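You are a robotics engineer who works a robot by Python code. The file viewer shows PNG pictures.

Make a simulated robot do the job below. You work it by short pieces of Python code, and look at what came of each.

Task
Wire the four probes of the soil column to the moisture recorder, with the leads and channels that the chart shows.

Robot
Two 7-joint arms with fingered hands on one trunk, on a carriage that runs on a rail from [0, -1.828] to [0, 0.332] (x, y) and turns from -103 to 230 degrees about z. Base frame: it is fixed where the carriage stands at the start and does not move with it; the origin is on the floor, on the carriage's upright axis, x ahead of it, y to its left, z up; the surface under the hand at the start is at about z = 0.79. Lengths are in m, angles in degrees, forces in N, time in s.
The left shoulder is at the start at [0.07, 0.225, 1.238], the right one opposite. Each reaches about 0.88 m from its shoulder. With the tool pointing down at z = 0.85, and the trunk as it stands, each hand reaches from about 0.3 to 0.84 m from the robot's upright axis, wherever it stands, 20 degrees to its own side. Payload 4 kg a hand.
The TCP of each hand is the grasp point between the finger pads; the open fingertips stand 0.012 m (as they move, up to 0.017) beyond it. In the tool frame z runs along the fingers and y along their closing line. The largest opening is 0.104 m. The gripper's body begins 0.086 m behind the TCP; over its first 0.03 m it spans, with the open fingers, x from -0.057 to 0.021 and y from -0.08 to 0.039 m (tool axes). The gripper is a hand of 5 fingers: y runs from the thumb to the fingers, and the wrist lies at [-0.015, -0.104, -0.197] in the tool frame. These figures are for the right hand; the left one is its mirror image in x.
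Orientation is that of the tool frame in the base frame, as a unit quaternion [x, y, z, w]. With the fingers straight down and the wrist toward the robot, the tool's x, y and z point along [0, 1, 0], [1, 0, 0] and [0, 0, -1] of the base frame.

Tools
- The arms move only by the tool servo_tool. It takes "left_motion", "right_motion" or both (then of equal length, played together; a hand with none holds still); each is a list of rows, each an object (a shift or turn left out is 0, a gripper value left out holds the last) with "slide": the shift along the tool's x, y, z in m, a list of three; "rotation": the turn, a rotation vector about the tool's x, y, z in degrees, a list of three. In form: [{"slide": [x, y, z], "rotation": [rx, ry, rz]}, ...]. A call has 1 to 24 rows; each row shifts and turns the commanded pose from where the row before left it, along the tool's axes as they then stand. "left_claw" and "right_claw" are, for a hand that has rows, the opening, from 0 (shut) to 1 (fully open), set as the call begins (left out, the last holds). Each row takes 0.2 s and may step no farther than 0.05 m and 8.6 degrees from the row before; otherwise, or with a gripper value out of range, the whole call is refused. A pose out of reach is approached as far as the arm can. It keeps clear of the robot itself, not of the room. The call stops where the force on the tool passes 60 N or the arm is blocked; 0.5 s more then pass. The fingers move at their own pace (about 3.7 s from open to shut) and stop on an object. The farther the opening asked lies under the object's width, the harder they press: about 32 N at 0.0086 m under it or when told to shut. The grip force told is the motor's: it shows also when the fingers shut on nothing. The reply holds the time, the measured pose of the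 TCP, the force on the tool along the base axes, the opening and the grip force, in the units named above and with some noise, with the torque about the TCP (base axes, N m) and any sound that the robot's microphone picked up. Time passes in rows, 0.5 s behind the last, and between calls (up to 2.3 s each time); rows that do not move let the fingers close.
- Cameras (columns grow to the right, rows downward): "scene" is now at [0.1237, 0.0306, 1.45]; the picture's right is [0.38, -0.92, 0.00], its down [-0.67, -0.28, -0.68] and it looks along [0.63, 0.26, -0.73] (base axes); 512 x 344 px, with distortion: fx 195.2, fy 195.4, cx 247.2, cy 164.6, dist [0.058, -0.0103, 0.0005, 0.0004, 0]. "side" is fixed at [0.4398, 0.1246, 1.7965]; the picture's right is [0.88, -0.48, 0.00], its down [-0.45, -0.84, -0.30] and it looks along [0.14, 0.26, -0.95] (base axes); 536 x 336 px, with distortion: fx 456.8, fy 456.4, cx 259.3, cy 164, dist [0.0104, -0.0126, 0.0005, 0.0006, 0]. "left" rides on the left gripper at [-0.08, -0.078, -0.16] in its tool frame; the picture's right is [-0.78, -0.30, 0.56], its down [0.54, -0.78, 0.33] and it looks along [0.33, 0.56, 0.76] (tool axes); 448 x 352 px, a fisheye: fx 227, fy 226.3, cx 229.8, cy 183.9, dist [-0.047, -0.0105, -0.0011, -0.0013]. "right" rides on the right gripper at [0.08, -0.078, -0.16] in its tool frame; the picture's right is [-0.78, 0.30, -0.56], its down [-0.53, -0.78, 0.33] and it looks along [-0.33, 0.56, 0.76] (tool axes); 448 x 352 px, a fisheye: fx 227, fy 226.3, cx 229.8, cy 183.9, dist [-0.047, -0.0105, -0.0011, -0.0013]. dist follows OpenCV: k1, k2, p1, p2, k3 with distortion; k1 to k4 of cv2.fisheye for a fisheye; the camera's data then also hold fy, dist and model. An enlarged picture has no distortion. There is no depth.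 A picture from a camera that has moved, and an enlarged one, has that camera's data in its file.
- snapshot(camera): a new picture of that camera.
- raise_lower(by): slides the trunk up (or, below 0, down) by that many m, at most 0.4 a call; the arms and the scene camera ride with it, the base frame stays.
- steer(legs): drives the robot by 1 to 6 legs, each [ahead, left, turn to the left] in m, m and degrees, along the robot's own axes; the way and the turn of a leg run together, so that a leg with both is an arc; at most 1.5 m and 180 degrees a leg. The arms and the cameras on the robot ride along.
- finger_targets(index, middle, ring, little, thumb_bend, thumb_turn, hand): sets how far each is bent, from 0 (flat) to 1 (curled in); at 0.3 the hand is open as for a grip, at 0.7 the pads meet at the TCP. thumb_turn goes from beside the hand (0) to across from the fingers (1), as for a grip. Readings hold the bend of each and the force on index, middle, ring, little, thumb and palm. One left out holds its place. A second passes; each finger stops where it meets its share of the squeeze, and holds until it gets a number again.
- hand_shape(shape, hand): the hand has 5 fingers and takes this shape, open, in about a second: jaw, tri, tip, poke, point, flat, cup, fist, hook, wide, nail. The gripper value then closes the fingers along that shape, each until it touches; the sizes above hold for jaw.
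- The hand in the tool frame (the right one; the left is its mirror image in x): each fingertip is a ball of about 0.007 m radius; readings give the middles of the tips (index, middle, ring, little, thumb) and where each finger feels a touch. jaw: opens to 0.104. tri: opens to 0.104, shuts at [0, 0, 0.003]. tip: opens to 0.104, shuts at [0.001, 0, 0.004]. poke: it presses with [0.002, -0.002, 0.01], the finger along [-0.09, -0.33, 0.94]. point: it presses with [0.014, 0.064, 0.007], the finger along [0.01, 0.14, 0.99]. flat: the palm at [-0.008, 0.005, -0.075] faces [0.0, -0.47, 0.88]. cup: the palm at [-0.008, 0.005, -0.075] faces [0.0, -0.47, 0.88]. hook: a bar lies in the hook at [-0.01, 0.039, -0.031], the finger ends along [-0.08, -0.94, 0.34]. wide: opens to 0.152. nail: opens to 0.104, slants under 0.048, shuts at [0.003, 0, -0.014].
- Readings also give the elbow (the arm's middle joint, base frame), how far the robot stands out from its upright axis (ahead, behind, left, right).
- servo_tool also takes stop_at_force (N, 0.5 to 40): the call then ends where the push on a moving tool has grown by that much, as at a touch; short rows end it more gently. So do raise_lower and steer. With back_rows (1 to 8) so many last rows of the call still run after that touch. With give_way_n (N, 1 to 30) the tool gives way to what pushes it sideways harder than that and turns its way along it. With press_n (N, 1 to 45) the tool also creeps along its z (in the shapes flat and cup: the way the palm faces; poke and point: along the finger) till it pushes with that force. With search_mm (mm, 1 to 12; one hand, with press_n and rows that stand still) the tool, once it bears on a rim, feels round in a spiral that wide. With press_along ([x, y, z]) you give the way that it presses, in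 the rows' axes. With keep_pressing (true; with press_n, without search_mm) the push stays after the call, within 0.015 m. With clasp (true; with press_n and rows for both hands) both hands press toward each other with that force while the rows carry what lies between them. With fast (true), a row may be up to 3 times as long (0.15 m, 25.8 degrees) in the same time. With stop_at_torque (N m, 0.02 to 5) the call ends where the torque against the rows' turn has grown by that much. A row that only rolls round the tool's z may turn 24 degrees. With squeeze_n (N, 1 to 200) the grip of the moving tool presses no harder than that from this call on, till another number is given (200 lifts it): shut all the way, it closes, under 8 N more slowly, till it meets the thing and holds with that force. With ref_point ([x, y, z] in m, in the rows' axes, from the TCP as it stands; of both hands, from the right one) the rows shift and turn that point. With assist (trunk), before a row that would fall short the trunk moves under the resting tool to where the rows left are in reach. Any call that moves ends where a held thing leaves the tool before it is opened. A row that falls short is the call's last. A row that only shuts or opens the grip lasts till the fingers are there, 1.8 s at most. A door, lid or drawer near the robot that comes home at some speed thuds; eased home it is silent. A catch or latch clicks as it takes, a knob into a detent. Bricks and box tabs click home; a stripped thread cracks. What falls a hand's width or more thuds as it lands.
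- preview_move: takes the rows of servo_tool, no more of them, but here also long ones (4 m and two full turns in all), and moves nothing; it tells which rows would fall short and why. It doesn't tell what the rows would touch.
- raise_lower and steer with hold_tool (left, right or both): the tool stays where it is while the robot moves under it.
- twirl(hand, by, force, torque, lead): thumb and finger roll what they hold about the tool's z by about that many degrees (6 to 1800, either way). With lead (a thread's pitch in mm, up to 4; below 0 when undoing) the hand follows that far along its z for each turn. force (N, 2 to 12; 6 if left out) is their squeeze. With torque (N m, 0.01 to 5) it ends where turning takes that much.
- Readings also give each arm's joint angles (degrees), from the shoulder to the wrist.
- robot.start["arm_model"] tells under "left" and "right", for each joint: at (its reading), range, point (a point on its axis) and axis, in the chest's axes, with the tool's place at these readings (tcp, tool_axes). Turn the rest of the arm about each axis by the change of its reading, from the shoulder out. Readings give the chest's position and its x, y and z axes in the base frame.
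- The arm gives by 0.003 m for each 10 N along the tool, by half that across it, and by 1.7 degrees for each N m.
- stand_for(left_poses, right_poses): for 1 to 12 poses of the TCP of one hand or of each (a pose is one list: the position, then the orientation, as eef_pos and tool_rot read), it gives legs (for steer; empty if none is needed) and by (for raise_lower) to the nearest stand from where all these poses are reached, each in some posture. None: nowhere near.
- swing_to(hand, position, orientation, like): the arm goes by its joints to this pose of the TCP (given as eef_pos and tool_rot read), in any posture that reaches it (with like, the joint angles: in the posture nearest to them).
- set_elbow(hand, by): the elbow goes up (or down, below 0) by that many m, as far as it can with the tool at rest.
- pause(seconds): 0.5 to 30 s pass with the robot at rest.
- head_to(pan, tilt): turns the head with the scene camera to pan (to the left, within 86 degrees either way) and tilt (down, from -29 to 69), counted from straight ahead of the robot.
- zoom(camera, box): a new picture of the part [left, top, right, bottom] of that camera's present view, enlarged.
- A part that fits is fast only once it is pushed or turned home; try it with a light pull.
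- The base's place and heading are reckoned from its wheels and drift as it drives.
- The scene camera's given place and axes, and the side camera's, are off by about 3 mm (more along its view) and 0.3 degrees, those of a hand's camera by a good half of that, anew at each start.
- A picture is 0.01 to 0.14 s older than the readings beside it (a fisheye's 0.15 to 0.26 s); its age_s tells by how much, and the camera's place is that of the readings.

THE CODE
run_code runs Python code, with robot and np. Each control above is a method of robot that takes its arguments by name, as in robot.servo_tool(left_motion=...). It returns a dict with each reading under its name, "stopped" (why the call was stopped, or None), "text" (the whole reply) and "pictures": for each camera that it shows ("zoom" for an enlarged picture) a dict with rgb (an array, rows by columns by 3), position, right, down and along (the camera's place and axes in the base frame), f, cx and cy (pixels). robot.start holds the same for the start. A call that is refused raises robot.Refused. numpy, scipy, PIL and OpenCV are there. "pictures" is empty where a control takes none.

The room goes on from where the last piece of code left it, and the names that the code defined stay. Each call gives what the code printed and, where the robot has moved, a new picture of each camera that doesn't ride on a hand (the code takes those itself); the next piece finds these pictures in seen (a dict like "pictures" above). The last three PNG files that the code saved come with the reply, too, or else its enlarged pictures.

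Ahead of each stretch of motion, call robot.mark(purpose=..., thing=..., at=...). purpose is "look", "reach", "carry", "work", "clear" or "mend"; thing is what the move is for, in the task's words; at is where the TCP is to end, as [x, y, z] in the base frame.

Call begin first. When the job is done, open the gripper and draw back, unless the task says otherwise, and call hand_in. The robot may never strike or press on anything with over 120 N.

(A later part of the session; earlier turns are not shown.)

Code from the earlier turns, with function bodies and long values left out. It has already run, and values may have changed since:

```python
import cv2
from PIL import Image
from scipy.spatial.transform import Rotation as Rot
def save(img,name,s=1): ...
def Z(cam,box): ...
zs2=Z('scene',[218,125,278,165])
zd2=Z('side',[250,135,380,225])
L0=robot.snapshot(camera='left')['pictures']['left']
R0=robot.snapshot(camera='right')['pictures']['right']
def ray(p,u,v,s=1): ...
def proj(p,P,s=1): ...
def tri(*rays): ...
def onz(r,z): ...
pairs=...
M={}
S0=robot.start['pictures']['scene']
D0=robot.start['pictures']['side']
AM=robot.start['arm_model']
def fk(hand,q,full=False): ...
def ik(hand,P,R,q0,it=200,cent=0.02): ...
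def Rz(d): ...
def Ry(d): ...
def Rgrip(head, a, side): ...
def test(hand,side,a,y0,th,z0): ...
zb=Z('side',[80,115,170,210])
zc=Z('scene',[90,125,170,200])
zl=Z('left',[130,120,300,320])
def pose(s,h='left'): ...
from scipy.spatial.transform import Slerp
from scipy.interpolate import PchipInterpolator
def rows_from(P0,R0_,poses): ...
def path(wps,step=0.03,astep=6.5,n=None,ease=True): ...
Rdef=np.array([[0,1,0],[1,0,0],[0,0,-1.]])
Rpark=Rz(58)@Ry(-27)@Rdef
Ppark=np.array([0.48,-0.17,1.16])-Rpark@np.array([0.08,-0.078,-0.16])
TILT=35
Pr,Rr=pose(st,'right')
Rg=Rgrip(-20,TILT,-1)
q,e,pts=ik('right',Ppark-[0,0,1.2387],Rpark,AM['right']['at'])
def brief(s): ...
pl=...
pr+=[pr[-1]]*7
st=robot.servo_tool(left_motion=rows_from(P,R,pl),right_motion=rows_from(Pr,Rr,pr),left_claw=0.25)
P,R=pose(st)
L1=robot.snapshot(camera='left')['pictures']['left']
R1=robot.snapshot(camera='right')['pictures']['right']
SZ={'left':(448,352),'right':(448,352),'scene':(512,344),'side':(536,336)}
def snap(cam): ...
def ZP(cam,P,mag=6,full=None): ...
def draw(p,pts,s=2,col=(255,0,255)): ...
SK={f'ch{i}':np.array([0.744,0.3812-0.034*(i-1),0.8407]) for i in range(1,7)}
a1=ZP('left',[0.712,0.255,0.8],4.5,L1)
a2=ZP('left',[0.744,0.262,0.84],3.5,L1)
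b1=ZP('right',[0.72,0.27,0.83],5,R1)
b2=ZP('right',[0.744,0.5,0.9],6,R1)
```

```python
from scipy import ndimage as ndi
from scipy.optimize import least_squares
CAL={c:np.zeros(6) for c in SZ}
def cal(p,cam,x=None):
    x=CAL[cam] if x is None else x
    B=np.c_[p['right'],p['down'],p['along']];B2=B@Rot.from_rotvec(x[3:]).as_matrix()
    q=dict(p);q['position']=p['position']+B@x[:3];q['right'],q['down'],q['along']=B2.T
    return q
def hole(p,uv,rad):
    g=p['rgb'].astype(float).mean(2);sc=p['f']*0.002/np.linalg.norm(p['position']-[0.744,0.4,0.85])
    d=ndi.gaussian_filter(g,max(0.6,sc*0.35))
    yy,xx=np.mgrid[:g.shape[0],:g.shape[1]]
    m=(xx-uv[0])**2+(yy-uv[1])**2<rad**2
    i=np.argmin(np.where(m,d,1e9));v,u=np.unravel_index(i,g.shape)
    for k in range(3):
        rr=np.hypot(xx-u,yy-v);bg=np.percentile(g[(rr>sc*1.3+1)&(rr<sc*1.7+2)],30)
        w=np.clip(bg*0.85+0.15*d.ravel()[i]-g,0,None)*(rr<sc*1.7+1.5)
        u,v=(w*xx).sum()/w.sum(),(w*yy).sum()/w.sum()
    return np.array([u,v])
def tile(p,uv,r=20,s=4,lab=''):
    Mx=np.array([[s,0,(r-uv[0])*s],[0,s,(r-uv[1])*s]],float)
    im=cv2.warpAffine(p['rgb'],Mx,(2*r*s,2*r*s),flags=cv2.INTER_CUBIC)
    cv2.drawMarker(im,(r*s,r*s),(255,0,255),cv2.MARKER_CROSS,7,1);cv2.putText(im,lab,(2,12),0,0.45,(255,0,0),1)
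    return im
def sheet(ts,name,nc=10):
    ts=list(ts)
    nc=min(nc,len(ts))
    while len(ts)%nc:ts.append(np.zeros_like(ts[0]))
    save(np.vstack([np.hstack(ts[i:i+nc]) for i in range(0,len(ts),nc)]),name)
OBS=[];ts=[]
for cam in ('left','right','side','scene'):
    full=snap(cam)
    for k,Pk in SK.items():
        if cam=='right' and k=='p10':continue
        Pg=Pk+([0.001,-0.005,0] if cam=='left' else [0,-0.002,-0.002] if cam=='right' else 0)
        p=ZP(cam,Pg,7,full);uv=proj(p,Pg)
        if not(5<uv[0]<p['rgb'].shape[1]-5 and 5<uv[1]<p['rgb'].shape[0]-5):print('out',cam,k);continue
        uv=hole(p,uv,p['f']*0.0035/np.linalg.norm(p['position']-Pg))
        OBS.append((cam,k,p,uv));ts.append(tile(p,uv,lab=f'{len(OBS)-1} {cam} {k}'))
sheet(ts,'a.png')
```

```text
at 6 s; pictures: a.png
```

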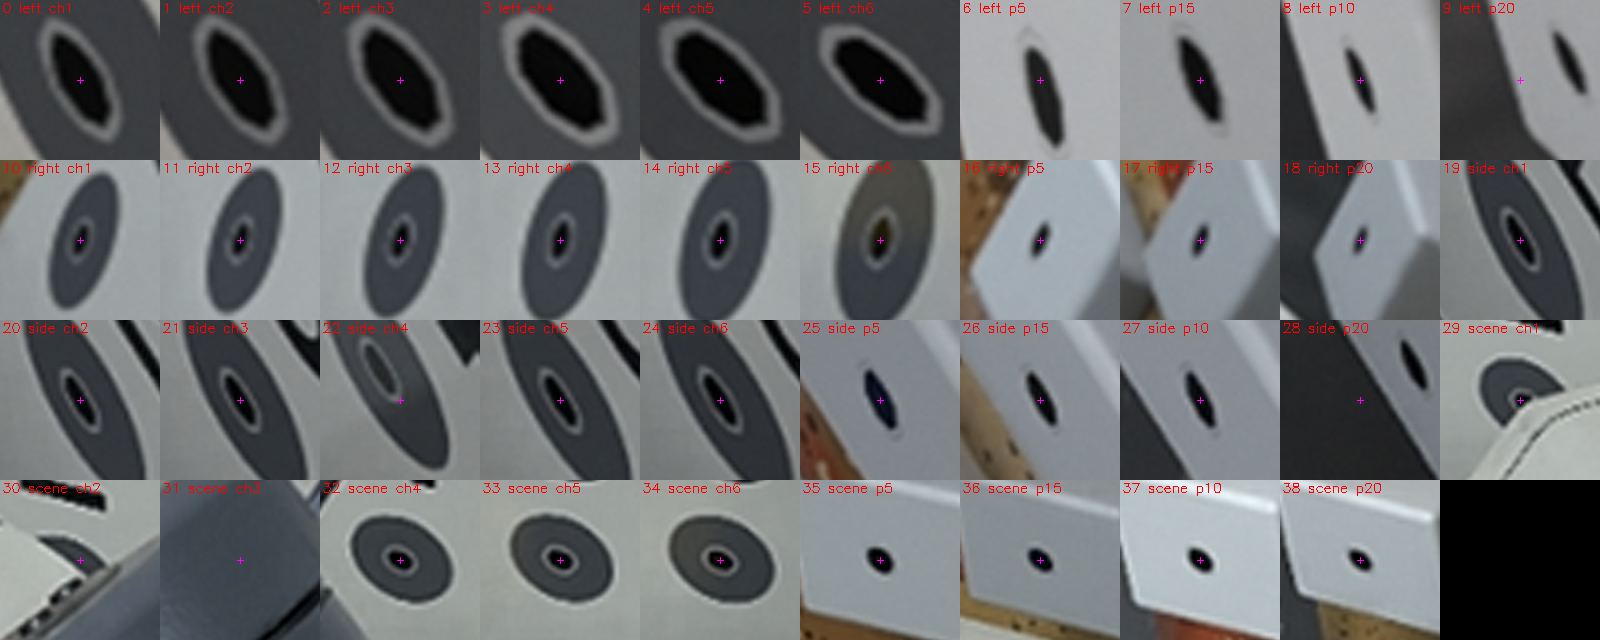

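```python
for i,dv in ((9,(12.3,-4.3)),(28,(13.3,-9))):
    c,k,p,uv=OBS[i];OBS[i]=(c,k,p,hole(p,uv+dv,3))
OBS=[o for i,o in enumerate(OBS) if i not in (22,29,30,31)]
h2=lambda u,v:np.array([(u+.5)/2-.5,(v+.5)/2-.5])
ts=[]
for c,k,p,uv in [('scene','ch1',zs2,h2(185,326)),('scene','ch2',zs2,h2(297,357)),('scene','ch3',zs2,h2(410,388)),('left','p20',zl,h2(389,80))]:
    uv=hole(p,uv,3);OBS.append((c,k,p,uv));ts.append(tile(p,uv,lab=c+k))
def ringc(p,uv):
    g=p['rgb'].astype(float).mean(2);yy,xx=np.mgrid[:g.shape[0],:g.shape[1]];u,v=uv
    for i in range(6):
        rr=np.hypot(xx-u,yy-v);bg=np.percentile(g[(rr>4)&(rr<6)],60);w=np.clip(0.8*bg-g,0,None)*(rr<4.2)
        u,v=(w*xx).sum()/w.sum(),(w*yy).sum()/w.sum()
    return np.array([u,v])
for c,p in (('left',L0),('right',R0)):
    for i in range(1,7):
        uv=ringc(p,proj(p,SK[f'ch{i}']));OBS.append((c,f'ch{i}',p,uv));ts.append(tile(p,uv,10,8,lab=c+str(i)))
sheet(ts,'a.png')
for k in ('y1tip','y2tip','r1tip','r2tip','g2tip'):
    a,b=pairs[k];OBS+= [('scene',k,a[0],h2(*a[1:])),('side',k,b[0],h2(*b[1:]))]
OBS+=[('left','y1tip',a1,h2(525,288)),('left','y2tip',a1,h2(665,570)),('right','y1tip',b1,h2(512,586)),('right','y2tip',b1,h2(493,662)),('right','r1tip',b1,h2(187,274)),('right','r2tip',b1,h2(226,359)),('right','g2tip',b1,h2(111,136))]
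def BA(OBS,init):
    names=sorted({o[1] for o in OBS});cams=list(SZ)
    def res(x):
        C=dict(zip(cams,x[:24].reshape(4,6)));Pn=dict(zip(names,x[24:].reshape(-1,3)));r=[]
        for c,k,p,uv in OBS:
            s=0.0007 if 'tip' in k else 0.0005 if 'dist' in p else 0.0002
            r+=list((proj(cal(p,c,C[c]),Pn[k])-uv)/p['f']*((Pn[k]-p['position'])@p['along'])/s)
        for c in cams:
            f=1 if c in('scene','side') else 0.55
            r+=list(C[c]/(f*np.array([.003,.003,.004,.0052,.0052,.0052])))
        return np.array(r)
    x0=np.r_[np.zeros(24),np.ravel([init[k] for k in names])]
    s=least_squares(res,x0,x_scale=1e-3,loss='soft_l1');cov=np.linalg.inv(s.jac.T@s.jac);sd=np.sqrt(np.diag(cov))
    C=dict(zip(cams,s.x[:24].reshape(4,6)));Pn=dict(zip(names,s.x[24:].reshape(-1,3)))
    for i,c in enumerate(cams):print(c,(C[c][:3]*1e3).round(2),np.degrees(C[c][3:]).round(2),(sd[6*i:6*i+3]*1e3).round(1))
    for i,k in enumerate(names):print(k,Pn[k],(sd[24+3*i:27+3*i]*1e3).round(1))
    print('rms',np.sqrt(np.mean(s.fun**2)),np.abs(s.fun).max())
    return C,Pn
C_,PN=BA(OBS,{**M,**SK})
```

```text
left [-1.71 -3.55 -1.68] [-0.62  0.53  0.76] [1.1 1.1 1.6]
right [ 3.98 -0.03  5.28] [-0.41 -0.38  0.37] [2.4 1.4 1.6]
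scene [ 1.25 -2.06  2.75] [-0.21  0.34  0.09] [2.5 2.6 2.2]
side [ 1.37 -0.79  0.38] [-0.1   0.16  0.3 ] [2.4 2.4 2.4]
ch1 [0.7483 0.3771 0.8367] [0.7 0.9 2.1]
ch2 [0.7481 0.3431 0.8369] [0.7 0.8 2. ]
ch3 [0.7479 0.3091 0.8372] [0.7 0.8 2. ]
ch4 [0.7478 0.2751 0.8373] [0.7 0.8 2.1]
ch5 [0.7476 0.2411 0.8374] [0.7 0.7 2. ]
ch6 [0.7477 0.2069 0.8373] [0.8 0.7 2. ]
g2tip [0.633  0.439  0.7951] [0.7 1.3 2.3]
p10 [0.7505 0.5534 0.9345] [0.9 1.3 1.9]
p15 [0.7492 0.4725 0.8858] [0.7 1.  2. ]
p20 [0.7476 0.5514 0.8369] [0.8 1.2 2.2]
p5 [0.7494 0.4724 0.9864] [0.8 1.1 1.8]
r1tip [0.6509 0.373  0.7955] [0.7 1.3 2.4]
r2tip [0.6588 0.3341 0.7957] [0.7 1.1 2.2]
y1tip [0.7375 0.2576 0.7954] [1.  0.9 2.4]
y2tip [0.7237 0.22   0.7962] [0.9 0.8 2.3]
rms 1.3042414926805357 10.44849649931552
at 6 s; pictures: a.png
```

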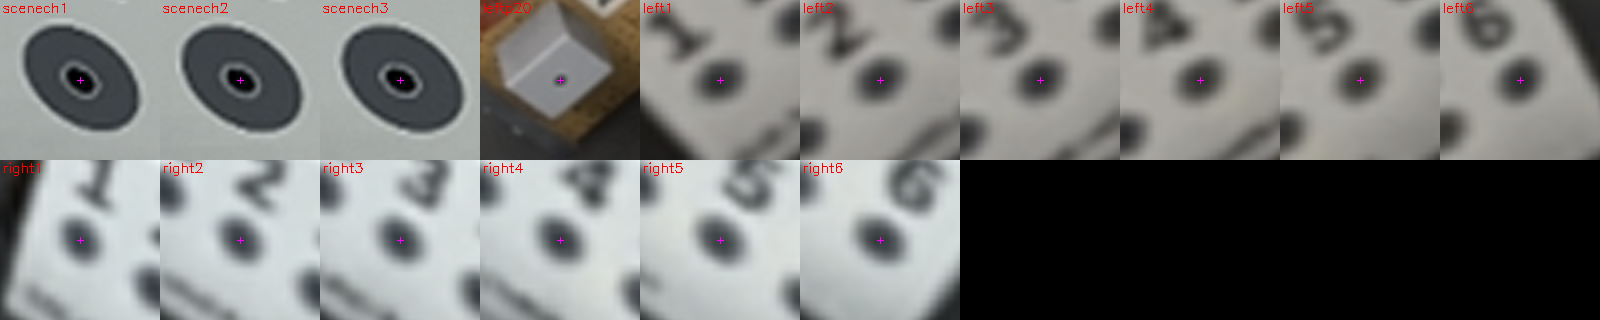

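```python
def BA2(OBS,init,verbose=True):
    key=lambda c,p:c if c in('scene','side') else c+str(np.round(p['position'][0],1))
    names=sorted({o[1] for o in OBS});cams=sorted({key(o[0],o[2]) for o in OBS});n=6*len(cams)
    def res(x):
        C=dict(zip(cams,x[:n].reshape(-1,6)));Pn=dict(zip(names,x[n:].reshape(-1,3)));r=[]
        for c,k,p,uv in OBS:
            s=0.0007 if 'tip' in k else 0.0005 if 'dist' in p else 0.0002
            r+=list((proj(cal(p,c,C[key(c,p)]),Pn[k])-uv)/p['f']*((Pn[k]-p['position'])@p['along'])/s)
        for c in cams:
            f=1 if c in('scene','side') else 0.55
            r+=list(C[c]/(f*np.array([.003,.003,.004,.0052,.0052,.0052])))
        r.append((np.linalg.norm(Pn['ch1']-Pn['ch6'])-0.17)/0.0002)
        return np.array(r)
    x0=np.r_[np.zeros(n),np.ravel([init[k] for k in names])]
    s=least_squares(res,x0,x_scale=1e-3,loss='soft_l1');cov=np.linalg.inv(s.jac.T@s.jac);sd=np.sqrt(np.diag(cov))
    C=dict(zip(cams,s.x[:n].reshape(-1,6)));Pn=dict(zip(names,s.x[n:].reshape(-1,3)))
    for i,c in enumerate(cams):print(c,(C[c][:3]*1e3).round(2),np.degrees(C[c][3:]).round(2),(sd[6*i:6*i+3]*1e3).round(1))
    for i,k in enumerate(names):print(k,Pn[k],(sd[n+3*i:n+3+3*i]*1e3).round(1))
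    for i,o in enumerate(OBS):
        if np.abs(s.fun[2*i:2*i+2]).max()>1.5:print(o[0],o[1],o[2]['position'],s.fun[2*i:2*i+2])
    print('rms',np.sqrt(np.mean(s.fun**2)),np.abs(s.fun).max())
    return C,Pn
C_,PN=BA2(OBS,{**M,**SK})
for o in OBS[:12]:print(o[0],o[1],{a:b for a,b in o[2].items() if a!='rgb'})
```

```text
left0.3 [1.72 2.44 0.27] [-0.22  0.11  0.19] [2.1 2.8 1.5]
left0.6 [-2.63 -1.76 -1.11] [0.34 0.23 0.23] [1.6 1.4 1.5]
right0.4 [0.97 0.39 1.08] [-0.05  0.12 -0.  ] [1.7 1.4 2. ]
right0.5 [2.17 0.41 2.78] [ 0.04 -0.11  0.04] [1.8 1.4 1.8]
scene [ 0.85 -0.97  0.5 ] [-0.05  0.18 -0.09] [2.3 2.3 1.8]
side [-1.13 -0.06  0.41] [ 0.01  0.19 -0.2 ] [2.3 2.4 1.8]
ch1 [0.7471 0.3802 0.8386] [1.7 1.6 1.5]
ch2 [0.7472 0.3463 0.8386] [1.7 1.6 1.5]
ch3 [0.7472 0.3122 0.8387] [1.7 1.6 1.5]
ch4 [0.7474 0.2782 0.8387] [1.7 1.6 1.5]
ch5 [0.7476 0.2443 0.8386] [1.6 1.6 1.5]
ch6 [0.748  0.2102 0.8382] [1.7 1.6 1.5]
g2tip [0.6315 0.4415 0.7964] [1.8 1.8 1.9]
p10 [0.7464 0.5551 0.9386] [1.8 1.7 1.7]
p15 [0.7466 0.4751 0.8888] [1.8 1.6 1.6]
p20 [0.7446 0.5541 0.8392] [1.9 1.8 1.8]
p5 [0.7462 0.4748 0.9894] [1.7 1.6 1.5]
r1tip [0.6499 0.3757 0.7964] [1.8 1.8 1.9]
r2tip [0.658  0.3368 0.7966] [1.8 1.7 1.8]
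y1tip [0.7378 0.261  0.7961] [1.8 1.7 1.8]
y2tip [0.7243 0.2234 0.7965] [1.8 1.7 1.8]
left p20 [0.6343 0.2147 1.0261] [ 4.038  -0.5662]
right p20 [ 0.4809 -0.1689  1.1601] [-5.6404 -1.1946]
side p20 [0.4398 0.1246 1.7965] [ 2.7403 -0.0983]
scene ch6 [0.1238 0.0307 1.4506] [0.1722 1.6147]
scene p20 [0.1238 0.0307 1.4506] [-0.3483  3.4912]
rms 0.7990797098236067 5.640380538693403
left ch1 {'position': array([0.6343, 0.2147, 1.0261]), 'right': array([ 0.7955, -0.6058, -0.0103]), 'down': array([-0.4992, -0.6458, -0.5777]), 'along': array([ 0.3434,  0.4648, -0.8162]), 'f': 1514.6, 'cx': 271.5, 'cy': 531.8, 'age_s': 0.243}
left ch2 {'position': array([0.6343, 0.2147, 1.0261]), 'right': array([ 0.7955, -0.6058, -0.0103]), 'down': array([-0.4992, -0.6458, -0.5777]), 'along': array([ 0.3434,  0.4648, -0.8162]), 'f': 1540.3, 'cx': 142.2, 'cy': 418.0, 'age_s': 0.243}
left ch3 {'position': array([0.6343, 0.2147, 1.0261]), 'right': array([ 0.7955, -0.6058, -0.0103]), 'down': array([-0.4992, -0.6458, -0.5777]), 'along': array([ 0.3434,  0.4648, -0.8162]), 'f': 1524.1, 'cx': -1.1, 'cy': 282.1, 'age_s': 0.243}
left ch4 {'position': array([0.6343, 0.2147, 1.0261]), 'right': array([ 0.7955, -0.6058, -0.0103]), 'down': array([-0.4992, -0.6458, -0.5777]), 'along': array([ 0.3434,  0.4648, -0.8162]), 'f': 1445.3, 'cx': -148.0, 'cy': 129.8, 'age_s': 0.243}
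left ch5 {'position': array([0.6343, 0.2147, 1.0261]), 'right': array([ 0.7955, -0.6058, -0.0103]), 'down': array([-0.4992, -0.6458, -0.5777]), 'along': array([ 0.3434,  0.4648, -0.8162]), 'f': 1284.5, 'cx': -272.5, 'cy': -15.2, 'age_s': 0.243}
left ch6 {'position': array([0.6343, 0.2147, 1.0261]), 'right': array([ 0.7955, -0.6058, -0.0103]), 'down': array([-0.4992, -0.6458, -0.5777]), 'along': array([ 0.3434,  0.4648, -0.8162]), 'f': 1061.3, 'cx': -351.4, 'cy': -126.1, 'age_s': 0.243}
left p5 {'position': array([0.6343, 0.2147, 1.0261]), 'right': array([ 0.7955, -0.6058, -0.0103]), 'down': array([-0.4992, -0.6458, -0.5777]), 'along': array([ 0.3434,  0.4648, -0.8162]), 'f': 770.1, 'cx': 516.4, 'cy': 979.8, 'age_s': 0.243}
left p15 {'position': array([0.6343, 0.2147, 1.0261]), 'right': array([ 0.7955, -0.6058, -0.0103]), 'down': array([-0.4992, -0.6458, -0.5777]), 'along': array([ 0.3434,  0.4648, -0.8162]), 'f': 1232.2, 'cx': 549.6, 'cy': 907.6, 'age_s': 0.243}
left p10 {'position': array([0.6343, 0.2147, 1.0261]), 'right': array([ 0.7955, -0.6058, -0.0103]), 'down': array([-0.4992, -0.6458, -0.5777]), 'along': array([ 0.3434,  0.4648, -0.8162]), 'f': 790.2, 'cx': 608.3, 'cy': 943.1, 'age_s': 0.243}
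left p20 {'position': array([0.6343, 0.2147, 1.0261]), 'right': array([ 0.7955, -0.6058, -0.0103]), 'down': array([-0.4992, -0.6458, -0.5777]), 'along': array([ 0.3434,  0.4648, -0.8162]), 'f': 1176.4, 'cx': 637.0, 'cy': 812.8, 'age_s': 0.243}
right ch1 {'position': array([ 0.4809, -0.1689,  1.1601]), 'right': array([ 0.663 , -0.3979,  0.634 ]), 'down': array([ 0.1681, -0.7463, -0.6442]), 'along': array([ 0.7295,  0.5337, -0.4279]), 'f': 1217.8, 'cx': 732.2, 'cy': 549.9, 'age_s': 0.179}
right ch2 {'position': array([ 0.4809, -0.1689,  1.1601]), 'right': array([ 0.663 , -0.3979,  0.634 ]), 'down': array([ 0.1681, -0.7463, -0.6442]), 'along': array([ 0.7295,  0.5337, -0.4279]), 'f': 1247.0, 'cx': 729.0, 'cy': 512.4, 'age_s': 0.179}
at 6 s; pictures: none, as the robot has not moved
```

```python
print(fk('left',st['left_joint angles'])[0]+st['chest position'],st['left_eef_pos'])
P,R=pose(st);tips=[P+R@np.array(t) for t in st['left_fingertips']]
print('cam in tool',R.T@(L1['position']-P), R.T@np.c_[L1['right'],L1['down'],L1['along']])
P_,R_=pose(robot.start);print('cam in tool',R_.T@(L0['position']-P_), R_.T@np.c_[L0['right'],L0['down'],L0['along']])
c1=ZP('left',P,5);c2=ZP('right',P,6);c3=ZP('side',P+[0.015,0,0],6)
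save(np.hstack([draw(c1,tips),draw(c2,tips)]),'a.png');save(draw(c3,tips),'b.png')
sheet([tile(o[2],o[3],lab=o[0]+o[1]) for o in OBS if o[1]=='p20'],'c.png')
print(c1['position'],robot.snapshot(camera='left')['text'])
```

```text
[0.6859 0.2789 0.8498] [0.6851, 0.2795, 0.8488]
cam in tool [-0.0806 -0.0785 -0.1598] [[-0.7778  0.5324  0.3338]
 [-0.2941 -0.7778  0.5556]
 [ 0.5554  0.334   0.7616]]
cam in tool [-0.0809 -0.0766 -0.1608] [[-0.7759  0.5354  0.3336]
 [-0.2958 -0.7759  0.5572]
 [ 0.5572  0.3336  0.7604]]
[0.6343 0.2147 1.0261] taken
at 6 s; pictures: a.png, b.png, c.png
```

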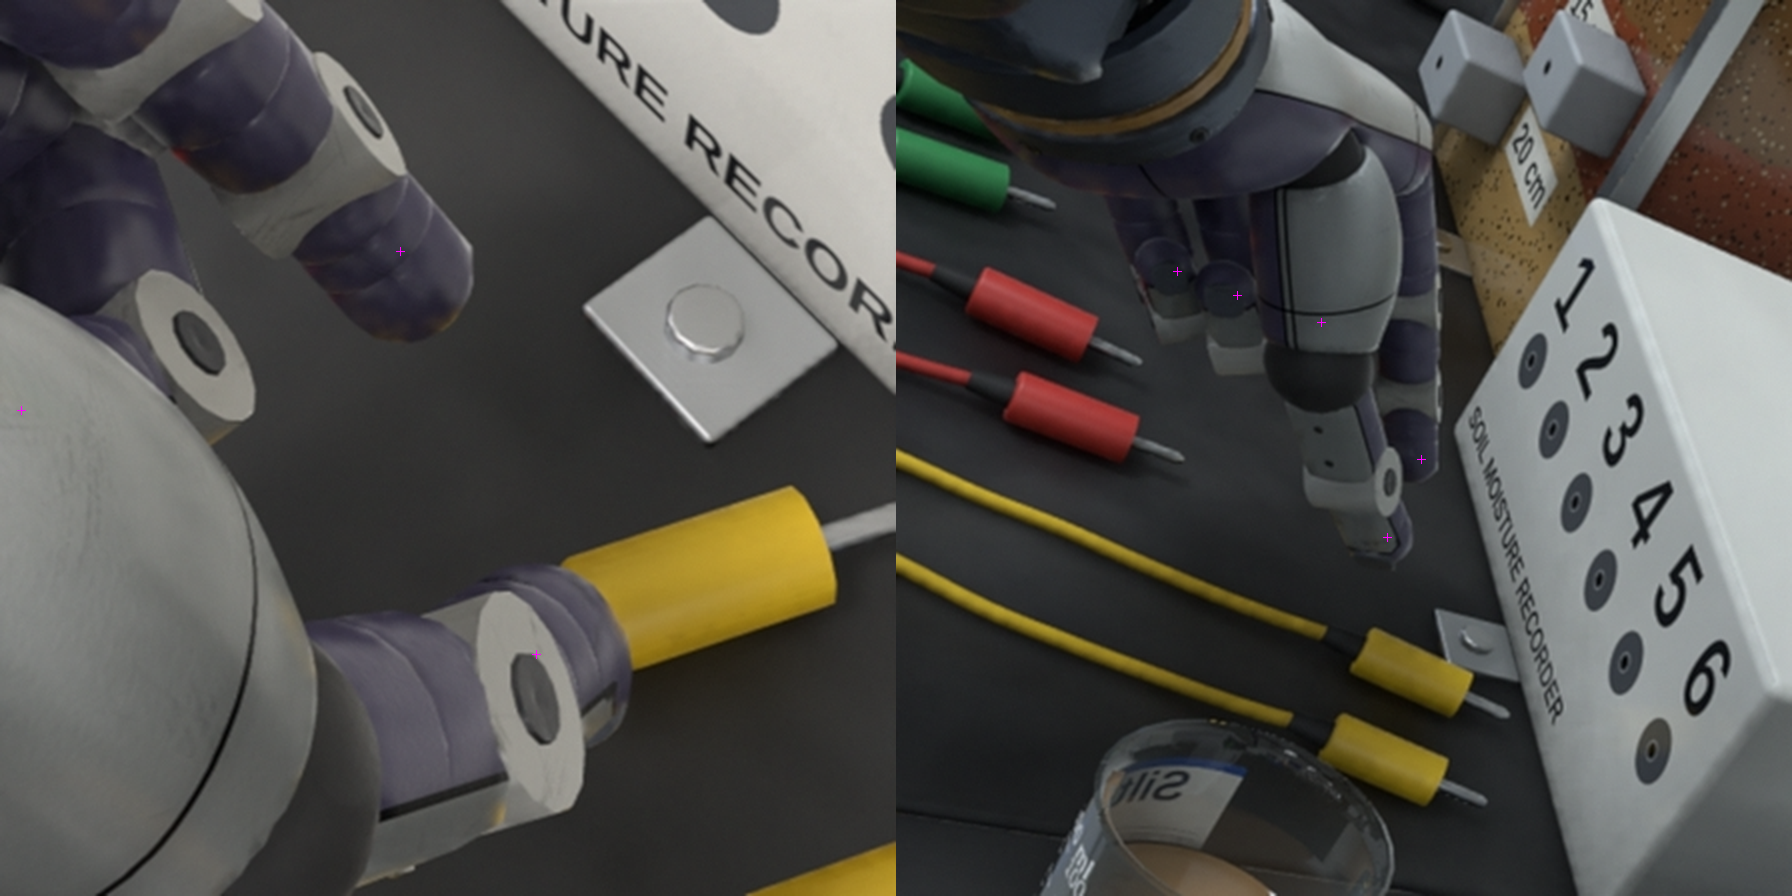

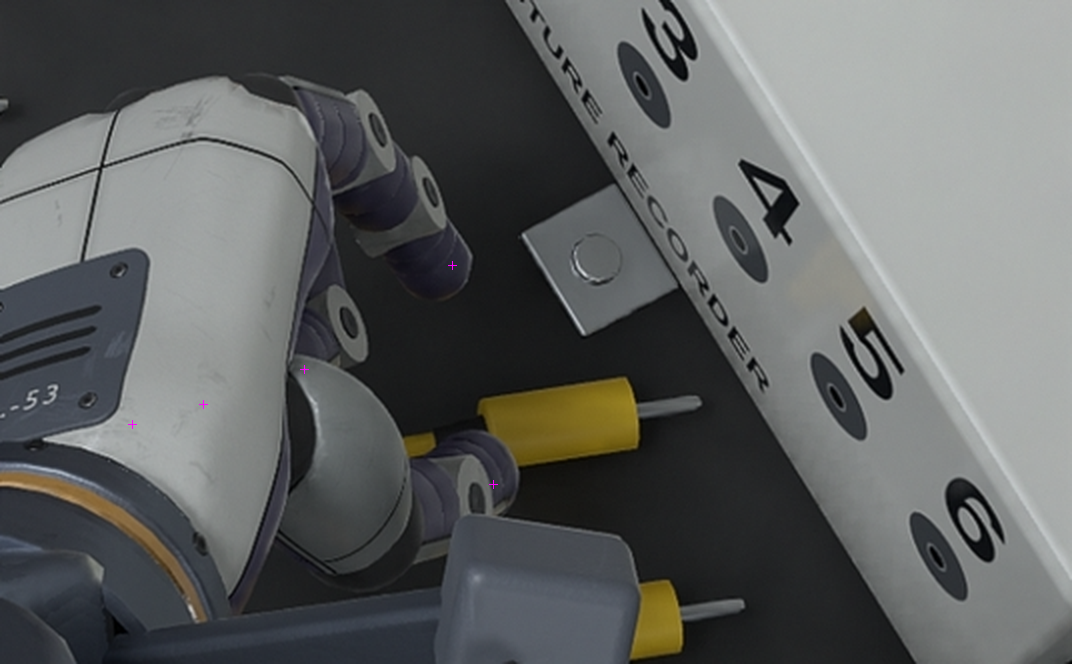

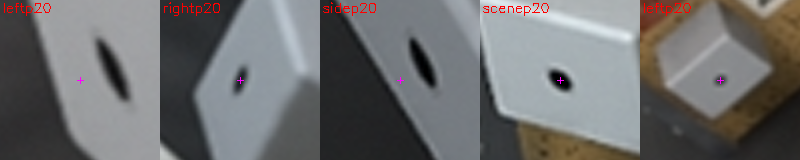

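```python
def hole2(p,uv,rad=3):
    g=p['rgb'].astype(float).mean(2);S=4;r=26
    Mx=np.array([[S,0,(r-uv[0])*S],[0,S,(r-uv[1])*S]],float)
    im=cv2.warpAffine(g,Mx,(2*r*S,2*r*S),flags=cv2.INTER_CUBIC,borderMode=cv2.BORDER_REPLICATE)
    yy,xx=np.mgrid[:im.shape[0],:im.shape[1]];m=np.hypot(xx-r*S,yy-r*S)<rad*S
    d=ndi.gaussian_filter(im,3);i=np.unravel_index(np.argmin(np.where(m,d,1e9)),im.shape)
    lab,_=ndi.label(im<d[i]+30);k=lab==lab[i]
    return uv+np.array([xx[k].mean()/S-r,yy[k].mean()/S-r])
for i,o in enumerate(OBS):
    if o[1]=='p20' and o[0]=='left' and o[2]['position'][0]>0.5:OBS[i]=(*o[:3],hole2(o[2],o[3]+[8.3,-2.6]))
    if o[1]=='p20' and o[0]=='side':OBS[i]=(*o[:3],hole2(o[2],o[3]+[5.6,-4.4]))
C_,PN=BA2(OBS,{**M,**SK})
CAL.update(left=C_['left0.6'],right=C_['right0.5'],scene=C_['scene'],side=C_['side'])
for k in SK:SK[k]=PN[k].copy()
def score(rgb,col):
    r,g,b=[rgb[...,i].astype(float) for i in range(3)];mx=rgb.max(2)+25.
    return {'y':(np.minimum(r,g*1.2)-b)/mx/0.62,'r':(r-np.maximum(g,b))/mx/0.55,'g':(g-np.maximum(r,b*0.75))/mx/0.42,'b':(b-np.maximum(r,g*0.8))/mx/0.55}[col]
def contour(p,col,thr=0.5):
    S=4;s=cv2.resize(score(p['rgb'],col).astype(np.float32),None,fx=S,fy=S,interpolation=cv2.INTER_CUBIC)
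    cs,_=cv2.findContours((s>thr).astype(np.uint8),cv2.RETR_EXTERNAL,cv2.CHAIN_APPROX_NONE)
    cs=[c[::5,0,:] for c in cs if len(c)>60]
    return (np.vstack(cs)+.5)/S-.5 if cs else np.zeros((0,2))
def projN(p,Ps):
    q=Ps-p['position'];z=q@p['along'];return np.c_[p['cx']+p['f']*(q@p['right'])/z,p['cy']+p['f']*(q@p['down'])/z]
def axis(yaw,pit): y,p=np.radians([yaw,pit]);return np.array([np.cos(y)*np.cos(p),np.sin(y)*np.cos(p),np.sin(p)])
from scipy.spatial import ConvexHull
def cylpts(c,a,r,s0,s1,n=48):
    u=np.cross(a,[0,0,1.]);u/=np.linalg.norm(u);v=np.cross(a,u);t=np.linspace(0,2*np.pi,n,endpoint=False)
    ring=r*(np.outer(np.cos(t),u)+np.outer(np.sin(t),v));return np.vstack([c+a*s0+ring,c+a*s1+ring])
def sdist(p,pts,c,a,r,L):
    h=ConvexHull(projN(p,cylpts(c,a,r,-L/2,L/2)));return (pts@h.equations[:,:2].T+h.equations[:,2]).max(1)/p['f']*((c-p['position'])@p['along'])
PR,PL,PIN=0.0075,0.030,0.013
def fitplug(pics,col,c0,yaw0,pit0=0,free=False,zfix=None,gates=(0.004,0.002,0.001,0.0006)):
    cs=[contour(p,col) for p in pics];x=np.r_[np.array(c0)*1e3,yaw0,pit0,PR*1e3,PL*1e3];x0=x.copy()
    for gate in gates:
        sel=[c[np.abs(sdist(p,c,x[:3]/1e3,axis(*x[3:5]),x[5]/1e3,x[6]/1e3))<gate] for p,c in zip(pics,cs)]
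        def res(x):
            r=np.concatenate([sdist(p,c,x[:3]/1e3,axis(*x[3:5]),x[5]/1e3,x[6]/1e3) for p,c in zip(pics,sel)])*1e3
            k=gate*1e3/4;kk=np.where(r<0,k*0.6,k*2);r=np.sign(r)*kk*np.sqrt(np.log1p((r/kk)**2))
            pri=[(x[5]-PR*1e3)*(0.01 if free else 100),(x[6]-PL*1e3)*(0.01 if free else 100)]+list((x[:5]-x0[:5])*0.02)
            if zfix is not None:pri+=[(x[2]-zfix*1e3)*30,x[4]*10]
            return np.r_[r,pri]
        s=least_squares(res,x,diff_step=None,jac='3-point');x=s.x
    return dict(c=x[:3]/1e3,yaw=round(x[3],2),pit=round(x[4],2),r=round(x[5],2),L=round(x[6],2),n=[len(c) for c in sel],rms=round(np.sqrt(np.mean(s.fun**2)),3))
def tipof(f):return f['c']+axis(f['yaw'],f['pit'])*(PL/2+PIN)
def overlay(p,fs,pts=(),s=2,H=896):
    im=draw(p,pts,s)
    for f in fs:
        a=axis(f['yaw'],f['pit'])
        for r,s0,s1 in ((f['r']/1e3,-f['L']/2e3,f['L']/2e3),(0.00175,f['L']/2e3,f['L']/2e3+PIN)):
            uv=(projN(p,cylpts(f['c'],a,r,s0,s1))+.5)*s-.5;h=ConvexHull(uv)
            cv2.polylines(im,[np.round(uv[h.vertices]*16).astype(np.int32)],True,(0,255,255),1,cv2.LINE_AA,4)
    return im
def views(P,cams=('left','right','side'),mags=dict(left=5,right=7,side=6,scene=7)):
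    return [cal(ZP(c,P,mags[c]),c) for c in cams]
def crop(im,uv,w=600,h=520):
    x=int(min(max(uv[0]-w/2,0),im.shape[1]-w));y=int(min(max(uv[1]-h/2,0),im.shape[0]-h));return im[y:y+h,x:x+w]
def show(V,fs,pts,Pc,name='a.png'):
    out=[]
    for p in V:
        s=int(np.clip(round(9000*np.linalg.norm(Pc-p['position'])/p['f']*0.9),2,5))
        out.append(crop(overlay(p,fs,pts,s),proj(p,Pc,s)))
    save(np.hstack(out),name)
V=views(np.array([0.699,0.231,0.797]))
fY2=fitplug(V,'y',[0.698,0.232,0.797],-20,free=True);print(fY2,(PN['y2tip']-fY2['c'])@axis(fY2['yaw'],0))
show(V,[fY2],[],fY2['c'])
V1=views(np.array([0.712,0.27,0.797]))
fY1=fitplug(V1,'y',[0.712,0.27,0.797],-20,free=True);print(fY1,(PN['y1tip']-fY1['c'])@axis(fY1['yaw'],0))
show(V1,[fY1],[],fY1['c'],'b.png')
```

```text
left0.3 [ 1.63  2.58 -0.24] [-0.23  0.07  0.29] [2.  2.9 1.5]
left0.6 [-1.71 -1.73 -0.67] [0.3  0.06 0.18] [1.4 1.3 1.4]
right0.4 [0.89 0.38 1.3 ] [-0.05  0.13 -0.01] [1.6 1.4 2.1]
right0.5 [ 1.59 -0.21  2.01] [-0.04 -0.02 -0.03] [1.5 1.3 1.7]
scene [0.65 0.6  0.98] [ 0.04  0.2  -0.09] [2.1 2.  1.7]
side [ 0.93 -0.11  0.36] [-0.    0.09 -0.29] [2.  2.3 1.7]
ch1 [0.7474 0.3803 0.8381] [1.5 1.5 1.5]
ch2 [0.7475 0.3463 0.8381] [1.5 1.5 1.5]
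ch3 [0.7476 0.3122 0.8382] [1.5 1.5 1.5]
ch4 [0.7477 0.2782 0.8382] [1.5 1.5 1.5]
ch5 [0.7479 0.2443 0.8381] [1.5 1.5 1.4]
ch6 [0.7484 0.2103 0.8377] [1.5 1.5 1.5]
g2tip [0.6317 0.4414 0.7957] [1.6 1.7 1.8]
p10 [0.7464 0.5551 0.9383] [1.6 1.6 1.6]
p15 [0.7468 0.4751 0.8883] [1.6 1.5 1.5]
p20 [0.7465 0.5552 0.8382] [1.7 1.7 1.7]
p5 [0.7464 0.4749 0.9889] [1.5 1.5 1.5]
r1tip [0.6501 0.3756 0.7958] [1.6 1.7 1.8]
r2tip [0.6583 0.3368 0.796 ] [1.6 1.6 1.8]
y1tip [0.7381 0.261  0.7955] [1.6 1.6 1.8]
y2tip [0.7247 0.2234 0.7959] [1.6 1.5 1.7]
rms 0.4383391854689247 1.8577863759401554
{'c': array([0.6988, 0.2326, 0.7945]), 'yaw': np.float64(-15.68), 'pit': np.float64(-3.0), 'r': np.float64(7.85), 'L': np.float64(27.95), 'n': [187, 138, 51], 'rms': np.float64(0.118)} 0.027389777612862758
{'c': array([0.7123, 0.2704, 0.7943]), 'yaw': np.float64(-18.9), 'pit': np.float64(-0.47), 'r': np.float64(7.38), 'L': np.float64(28.61), 'n': [218, 148, 144], 'rms': np.float64(0.116)} 0.027524457794318426
at 6 s; pictures: a.png, b.png
```

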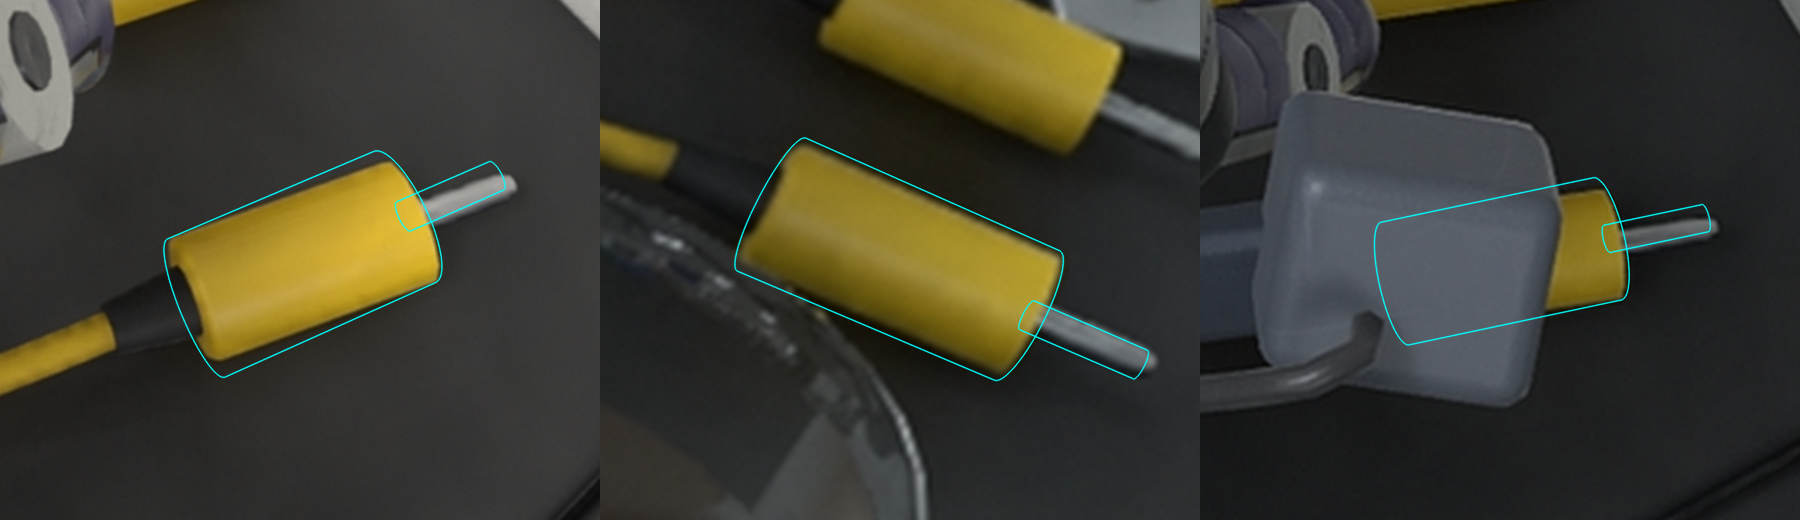

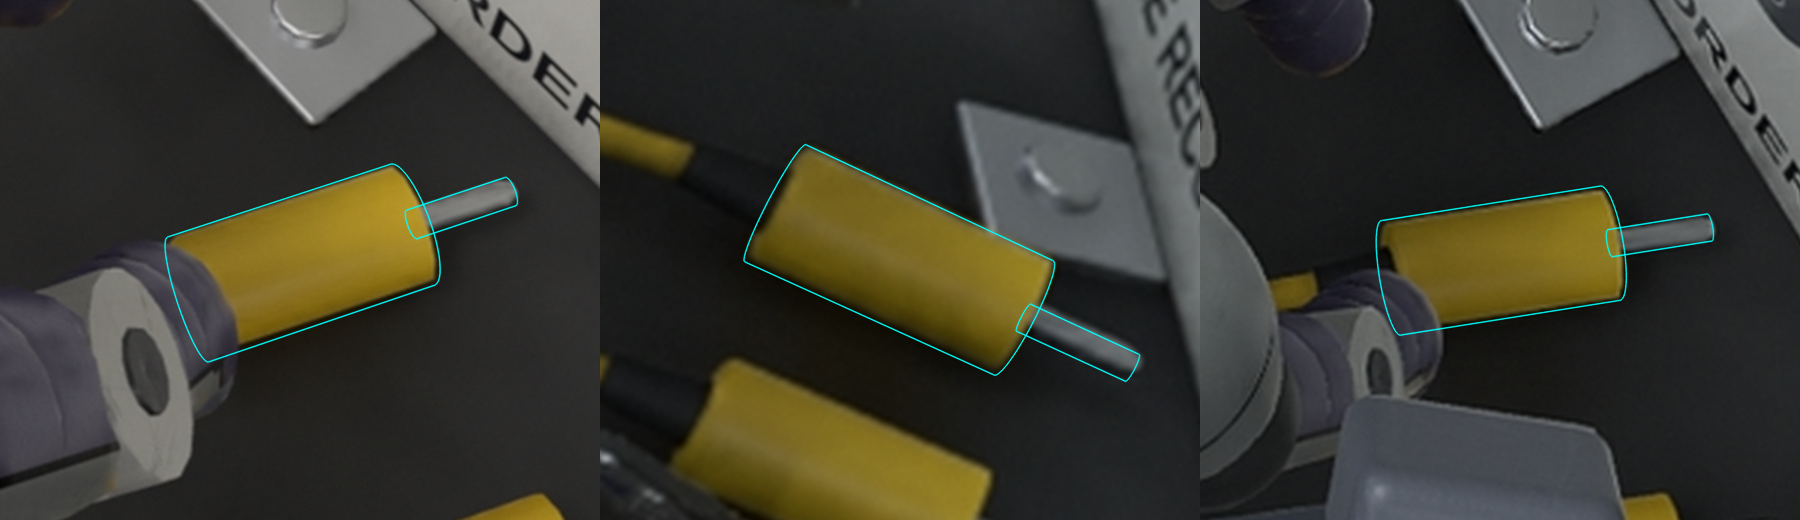

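```python
PR,PL,PIN=0.007,0.028,0.014
def chroma(rgb,col):
    r,g,b=[rgb[...,i].astype(float) for i in range(3)]
    return {'y':(r+g)/2-b,'r':r-(g+b)/2,'g':g-(0.7*r+0.3*b),'b':b-r}[col]
def silh(p,c,a,r,L,n=120):
    uv=projN(p,cylpts(c,a,r,-L/2,L/2));h=ConvexHull(uv);v=uv[np.r_[h.vertices,h.vertices[0]]]
    s=np.r_[0,np.cumsum(np.linalg.norm(np.diff(v,axis=0),axis=1))];t=(np.arange(n)+.5)/n*s[-1]
    pts=np.c_[np.interp(t,s,v[:,0]),np.interp(t,s,v[:,1])];i=np.searchsorted(s,t)-1;d=np.diff(v,axis=0)[i];d/=np.linalg.norm(d,axis=1)[:,None]
    return pts,np.c_[d[:,1],-d[:,0]]
def fitplug(pics,col,c0,yaw0,pit0=0,free=False,zfix=None,gates=(0.005,0.003,0.002,0.001,0.0008),tipobs=()):
    ch=[ndi.gaussian_filter(chroma(p['rgb'],col),0.7) for p in pics];x=np.r_[np.array(c0)*1e3,yaw0,pit0,PR*1e3,PL*1e3];x0=x.copy()
    for gate in gates:
        sel=[]
        for p,C in zip(pics,ch):
            c=x[:3]/1e3;pts,nr=silh(p,c,axis(*x[3:5]),x[5]/1e3,x[6]/1e3);g=max(gate*p['f']/((c-p['position'])@p['along']),2.5)
            t=np.arange(-g-2,g+2,0.25);S=pts[:,None,:]+t[None,:,None]*nr[:,None,:]
            pf=ndi.map_coordinates(C,[S[...,1],S[...,0]],order=1,mode='nearest');d=-ndi.gaussian_filter1d(pf,3,axis=1,order=1)*4
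            j=d[:,8:-8].argmax(1)+8;k=np.arange(len(j));ok=(d[k,j]>5)&(j>8)&(j<len(t)-9)&(pf[k,j+8]<0.45*pf[k,j-8])&(pf[k,j-8]>22)
            sel.append(S[k,j][ok])
        def res(x):
            a=axis(*x[3:5])
            r=np.concatenate([sdist(p,c,x[:3]/1e3,a,x[5]/1e3,x[6]/1e3) for p,c in zip(pics,sel) if len(c)])*1e3
            kk=gate*1e3/5;r=np.sign(r)*kk*np.sqrt(np.log1p((r/kk)**2))
            pri=[(x[5]-PR*1e3)*(0.01 if free else 100),(x[6]-PL*1e3)*(0.01 if free else 100)]+list((x[:5]-x0[:5])*0.02)
            if zfix is not None:pri+=[(x[2]-zfix*1e3)*30,x[4]*10]
            for p,uv in tipobs:
                T=x[:3]/1e3+a*(PL/2+PIN);pri+=list((proj(p,T)-uv)/p['f']*((T-p['position'])@p['along'])*3e3)
            return np.r_[r,pri]
        s=least_squares(res,x,jac='3-point');x=s.x
    return dict(c=x[:3]/1e3,yaw=float(round(x[3],2)),pit=float(round(x[4],2)),r=float(round(x[5],2)),L=float(round(x[6],2)),n=[len(c) for c in sel],rms=float(round(np.sqrt(np.mean(s.fun**2)),3)))
fY2=fitplug(V+[cal(zd2,'side')],'y',[0.6985,0.2325,0.796],-20,free=True);print(fY2,tipof(fY2),PN['y2tip'])
show(V,[fY2],[],fY2['c'])
fY1=fitplug(V1+[cal(zd2,'side')],'y',[0.712,0.27,0.796],-20,free=True);print(fY1,tipof(fY1),PN['y1tip'])
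k1,k2,k3=cal(c1,'left'),cal(c2,'right'),cal(c3,'side')
X,e=tri(ray(k1,535,699,2),ray(k2,1390-896,483,2),ray(k3,477,500,2));print('thumb IP',X,e,R.T@(X-P))
X,e=tri(ray(k1,400,269,2),ray(k2,1411-896,456,2),ray(k3,433,260,2));print('index tip',X,e,R.T@(X-P),X-tips[0])
print('cam shift',k1['position']-c1['position'])
show([k1,k2,k3],[],tips,P,'b.png')
```

```text
{'c': array([0.6991, 0.2327, 0.7947]), 'yaw': -19.54, 'pit': 0.14, 'r': 6.9, 'L': 27.52, 'n': [109, 120, 42, 120], 'rms': 0.108} [0.7255 0.2233 0.7948] [0.7247 0.2234 0.7959]
{'c': array([0.7124, 0.2704, 0.7948]), 'yaw': -19.51, 'pit': 0.36, 'r': 6.84, 'L': 27.57, 'n': [96, 120, 99, 120], 'rms': 0.096} [0.7388 0.261  0.7949] [0.7381 0.261  0.7955]
thumb IP [0.6729 0.2547 0.8654] [np.float64(0.5), np.float64(0.28), np.float64(0.22)] [-0.0071 -0.0275 -0.0152]
index tip [0.6944 0.3004 0.8441] [np.float64(0.49), np.float64(0.41), np.float64(0.12)] [0.0014 0.0229 0.0047] [ 0.0004  0.0024 -0.0016]
cam shift [-0.0007  0.0018  0.0016]
at 6 s; pictures: a.png, b.png
```

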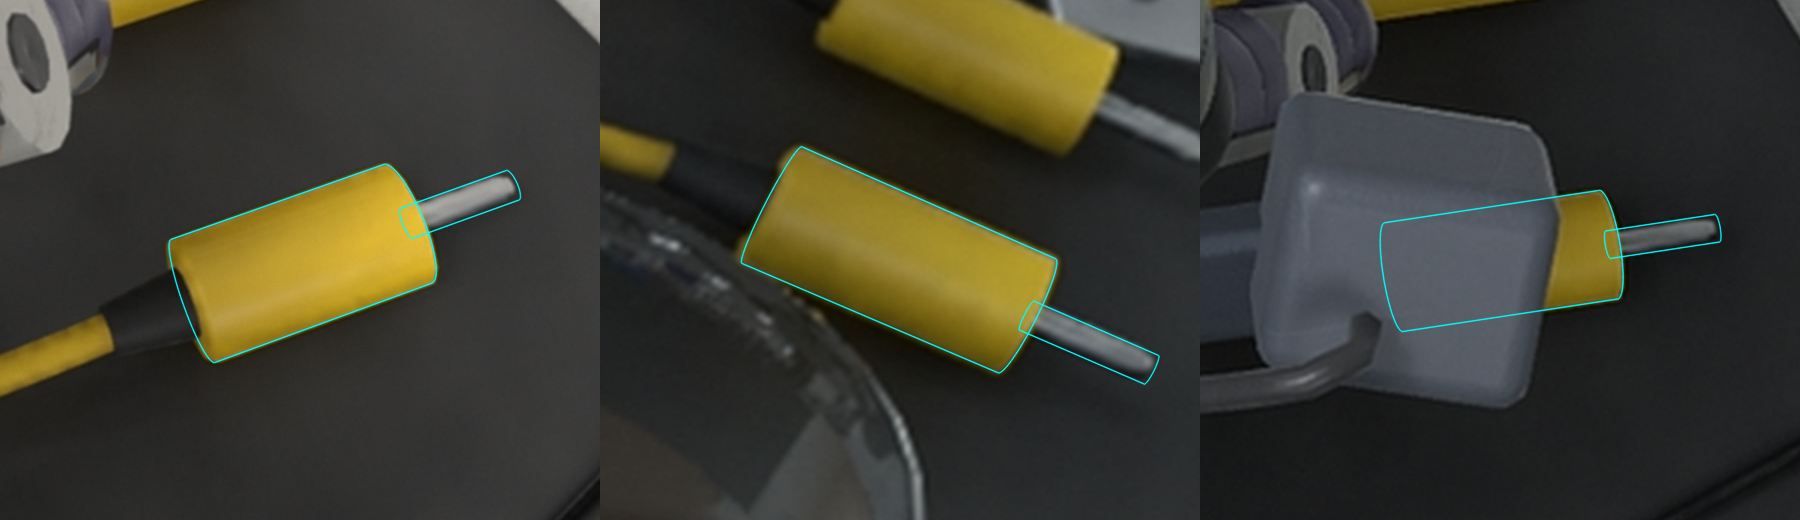

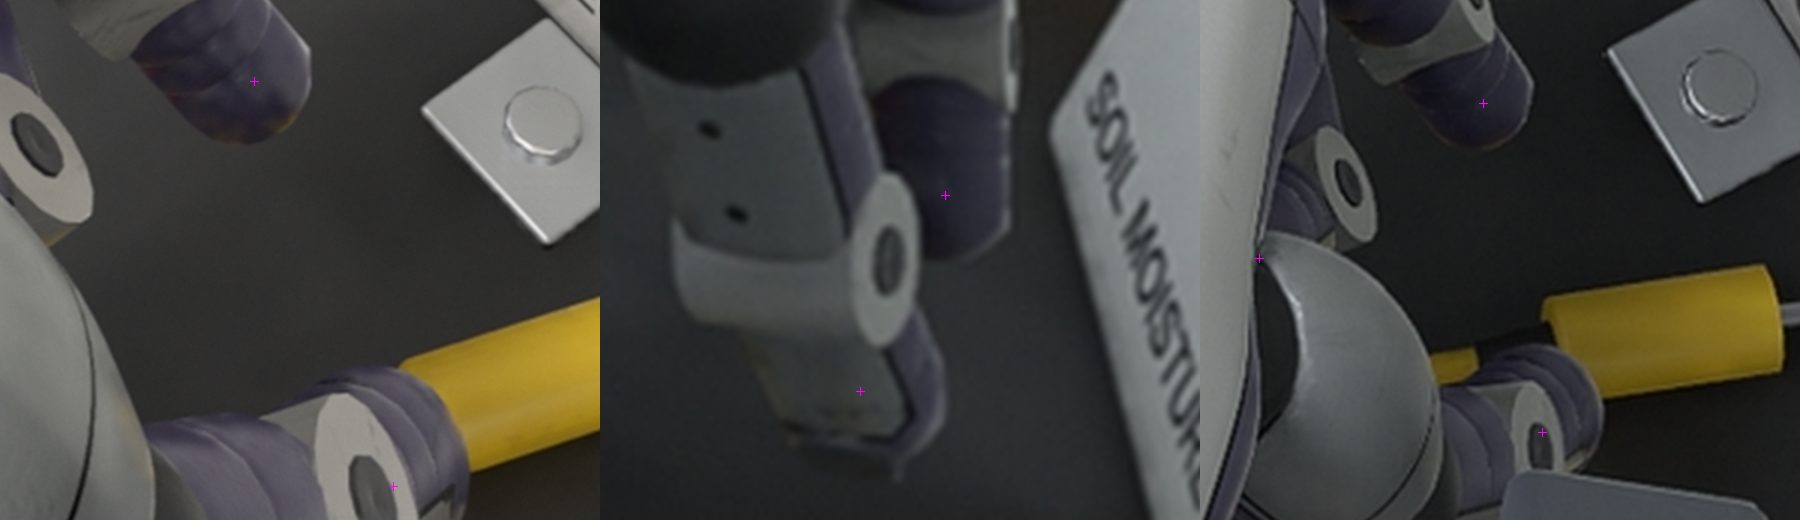

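```python
PR,PL,PIN=0.00687,0.0276,0.014
ZPL=0.7948
OFF=np.array([0.0003,0.002,-0.001]);PINCH=np.array([0.0003,-0.0002,0.0035])
def tcp_for(cW,Rg): return np.array(cW)-OFF-Rg@PINCH
def go(wps,step=0.03,astep=6.5,ease=True,hold=0,n=None,quiet=False,**kw):
    global st
    P,R=pose(st);ps=path([(P,R)]+list(wps),step,astep,n,ease);ps+=[ps[-1]]*hold
    st=robot.servo_tool(left_motion=rows_from(P,R,ps),**kw)
    P,R=pose(st)
    if not quiet:brief(st);print('   err mm',((P-wps[-1][0])*1e3).round(1),'deg',Rot.from_matrix(R@wps[-1][1].T).as_rotvec(degrees=True).round(2))
    return st
def extra(s):
    return [l for l in s['text'].split('\n') if not l.startswith(('left_','right_','clock','trunk','robot x','stands','chest','head')) or 'touch' in l]
Rg=Rgrip(-19.5,TILT,-1);G=tcp_for(fY1['c'],Rg)
robot.mark(purpose='reach',thing='yellow lead, first plug',at=G.tolist())
go([(G+[-0.003,0.001,0.02],Rg),(G,Rg)],step=0.005,ease=False,stop_at_force=3)
print(extra(st))
P,R=pose(st);tips=[P+OFF+R@np.array(t) for t in st['left_fingertips']]
V=views(fY1['c']);show(V,[fY1],tips,fY1['c'])
```

```text
t 8.9 stopped stopped in row 12 (left hand): the force on the tool changed by as much as was asked; the commanded pose now lies on the row's line, as far along as the tool got pos [0.7092, 0.2694, 0.8022] F [-0.9, -0.3, -0.1] T [-0.02, 0.03, 0.03] w 0.0243 grip 0.1 ff [0.1, 0.0, 0.0, 0.0, 0.5, 0.1]
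   tips [0.0001, 0.0205, 0.0036] [0.0004, -0.021, 0.0032] q [30.9, 16.9, -29.5, 69.9, -14.2, -63.9, 112.3] elbow [0.253, 0.3138, 0.9656] chest [0.0002, -0.0002, 1.2392]
   err mm [-1.3  0.2  3.4] deg [-0.11 -0.05 -0.08]
['left_touch: [-, -, -, -, [0.0048, -0.0224, 0.0123]]', "left joints allow a turn about the tool's z of: [180.0, -110.0]", "stopped in row 12 (left hand): the force on the tool changed by as much as was asked; the commanded pose now lies on the row's line, as far along as the tool got"]
at 9 s; pictures: scene, side, a.png
```

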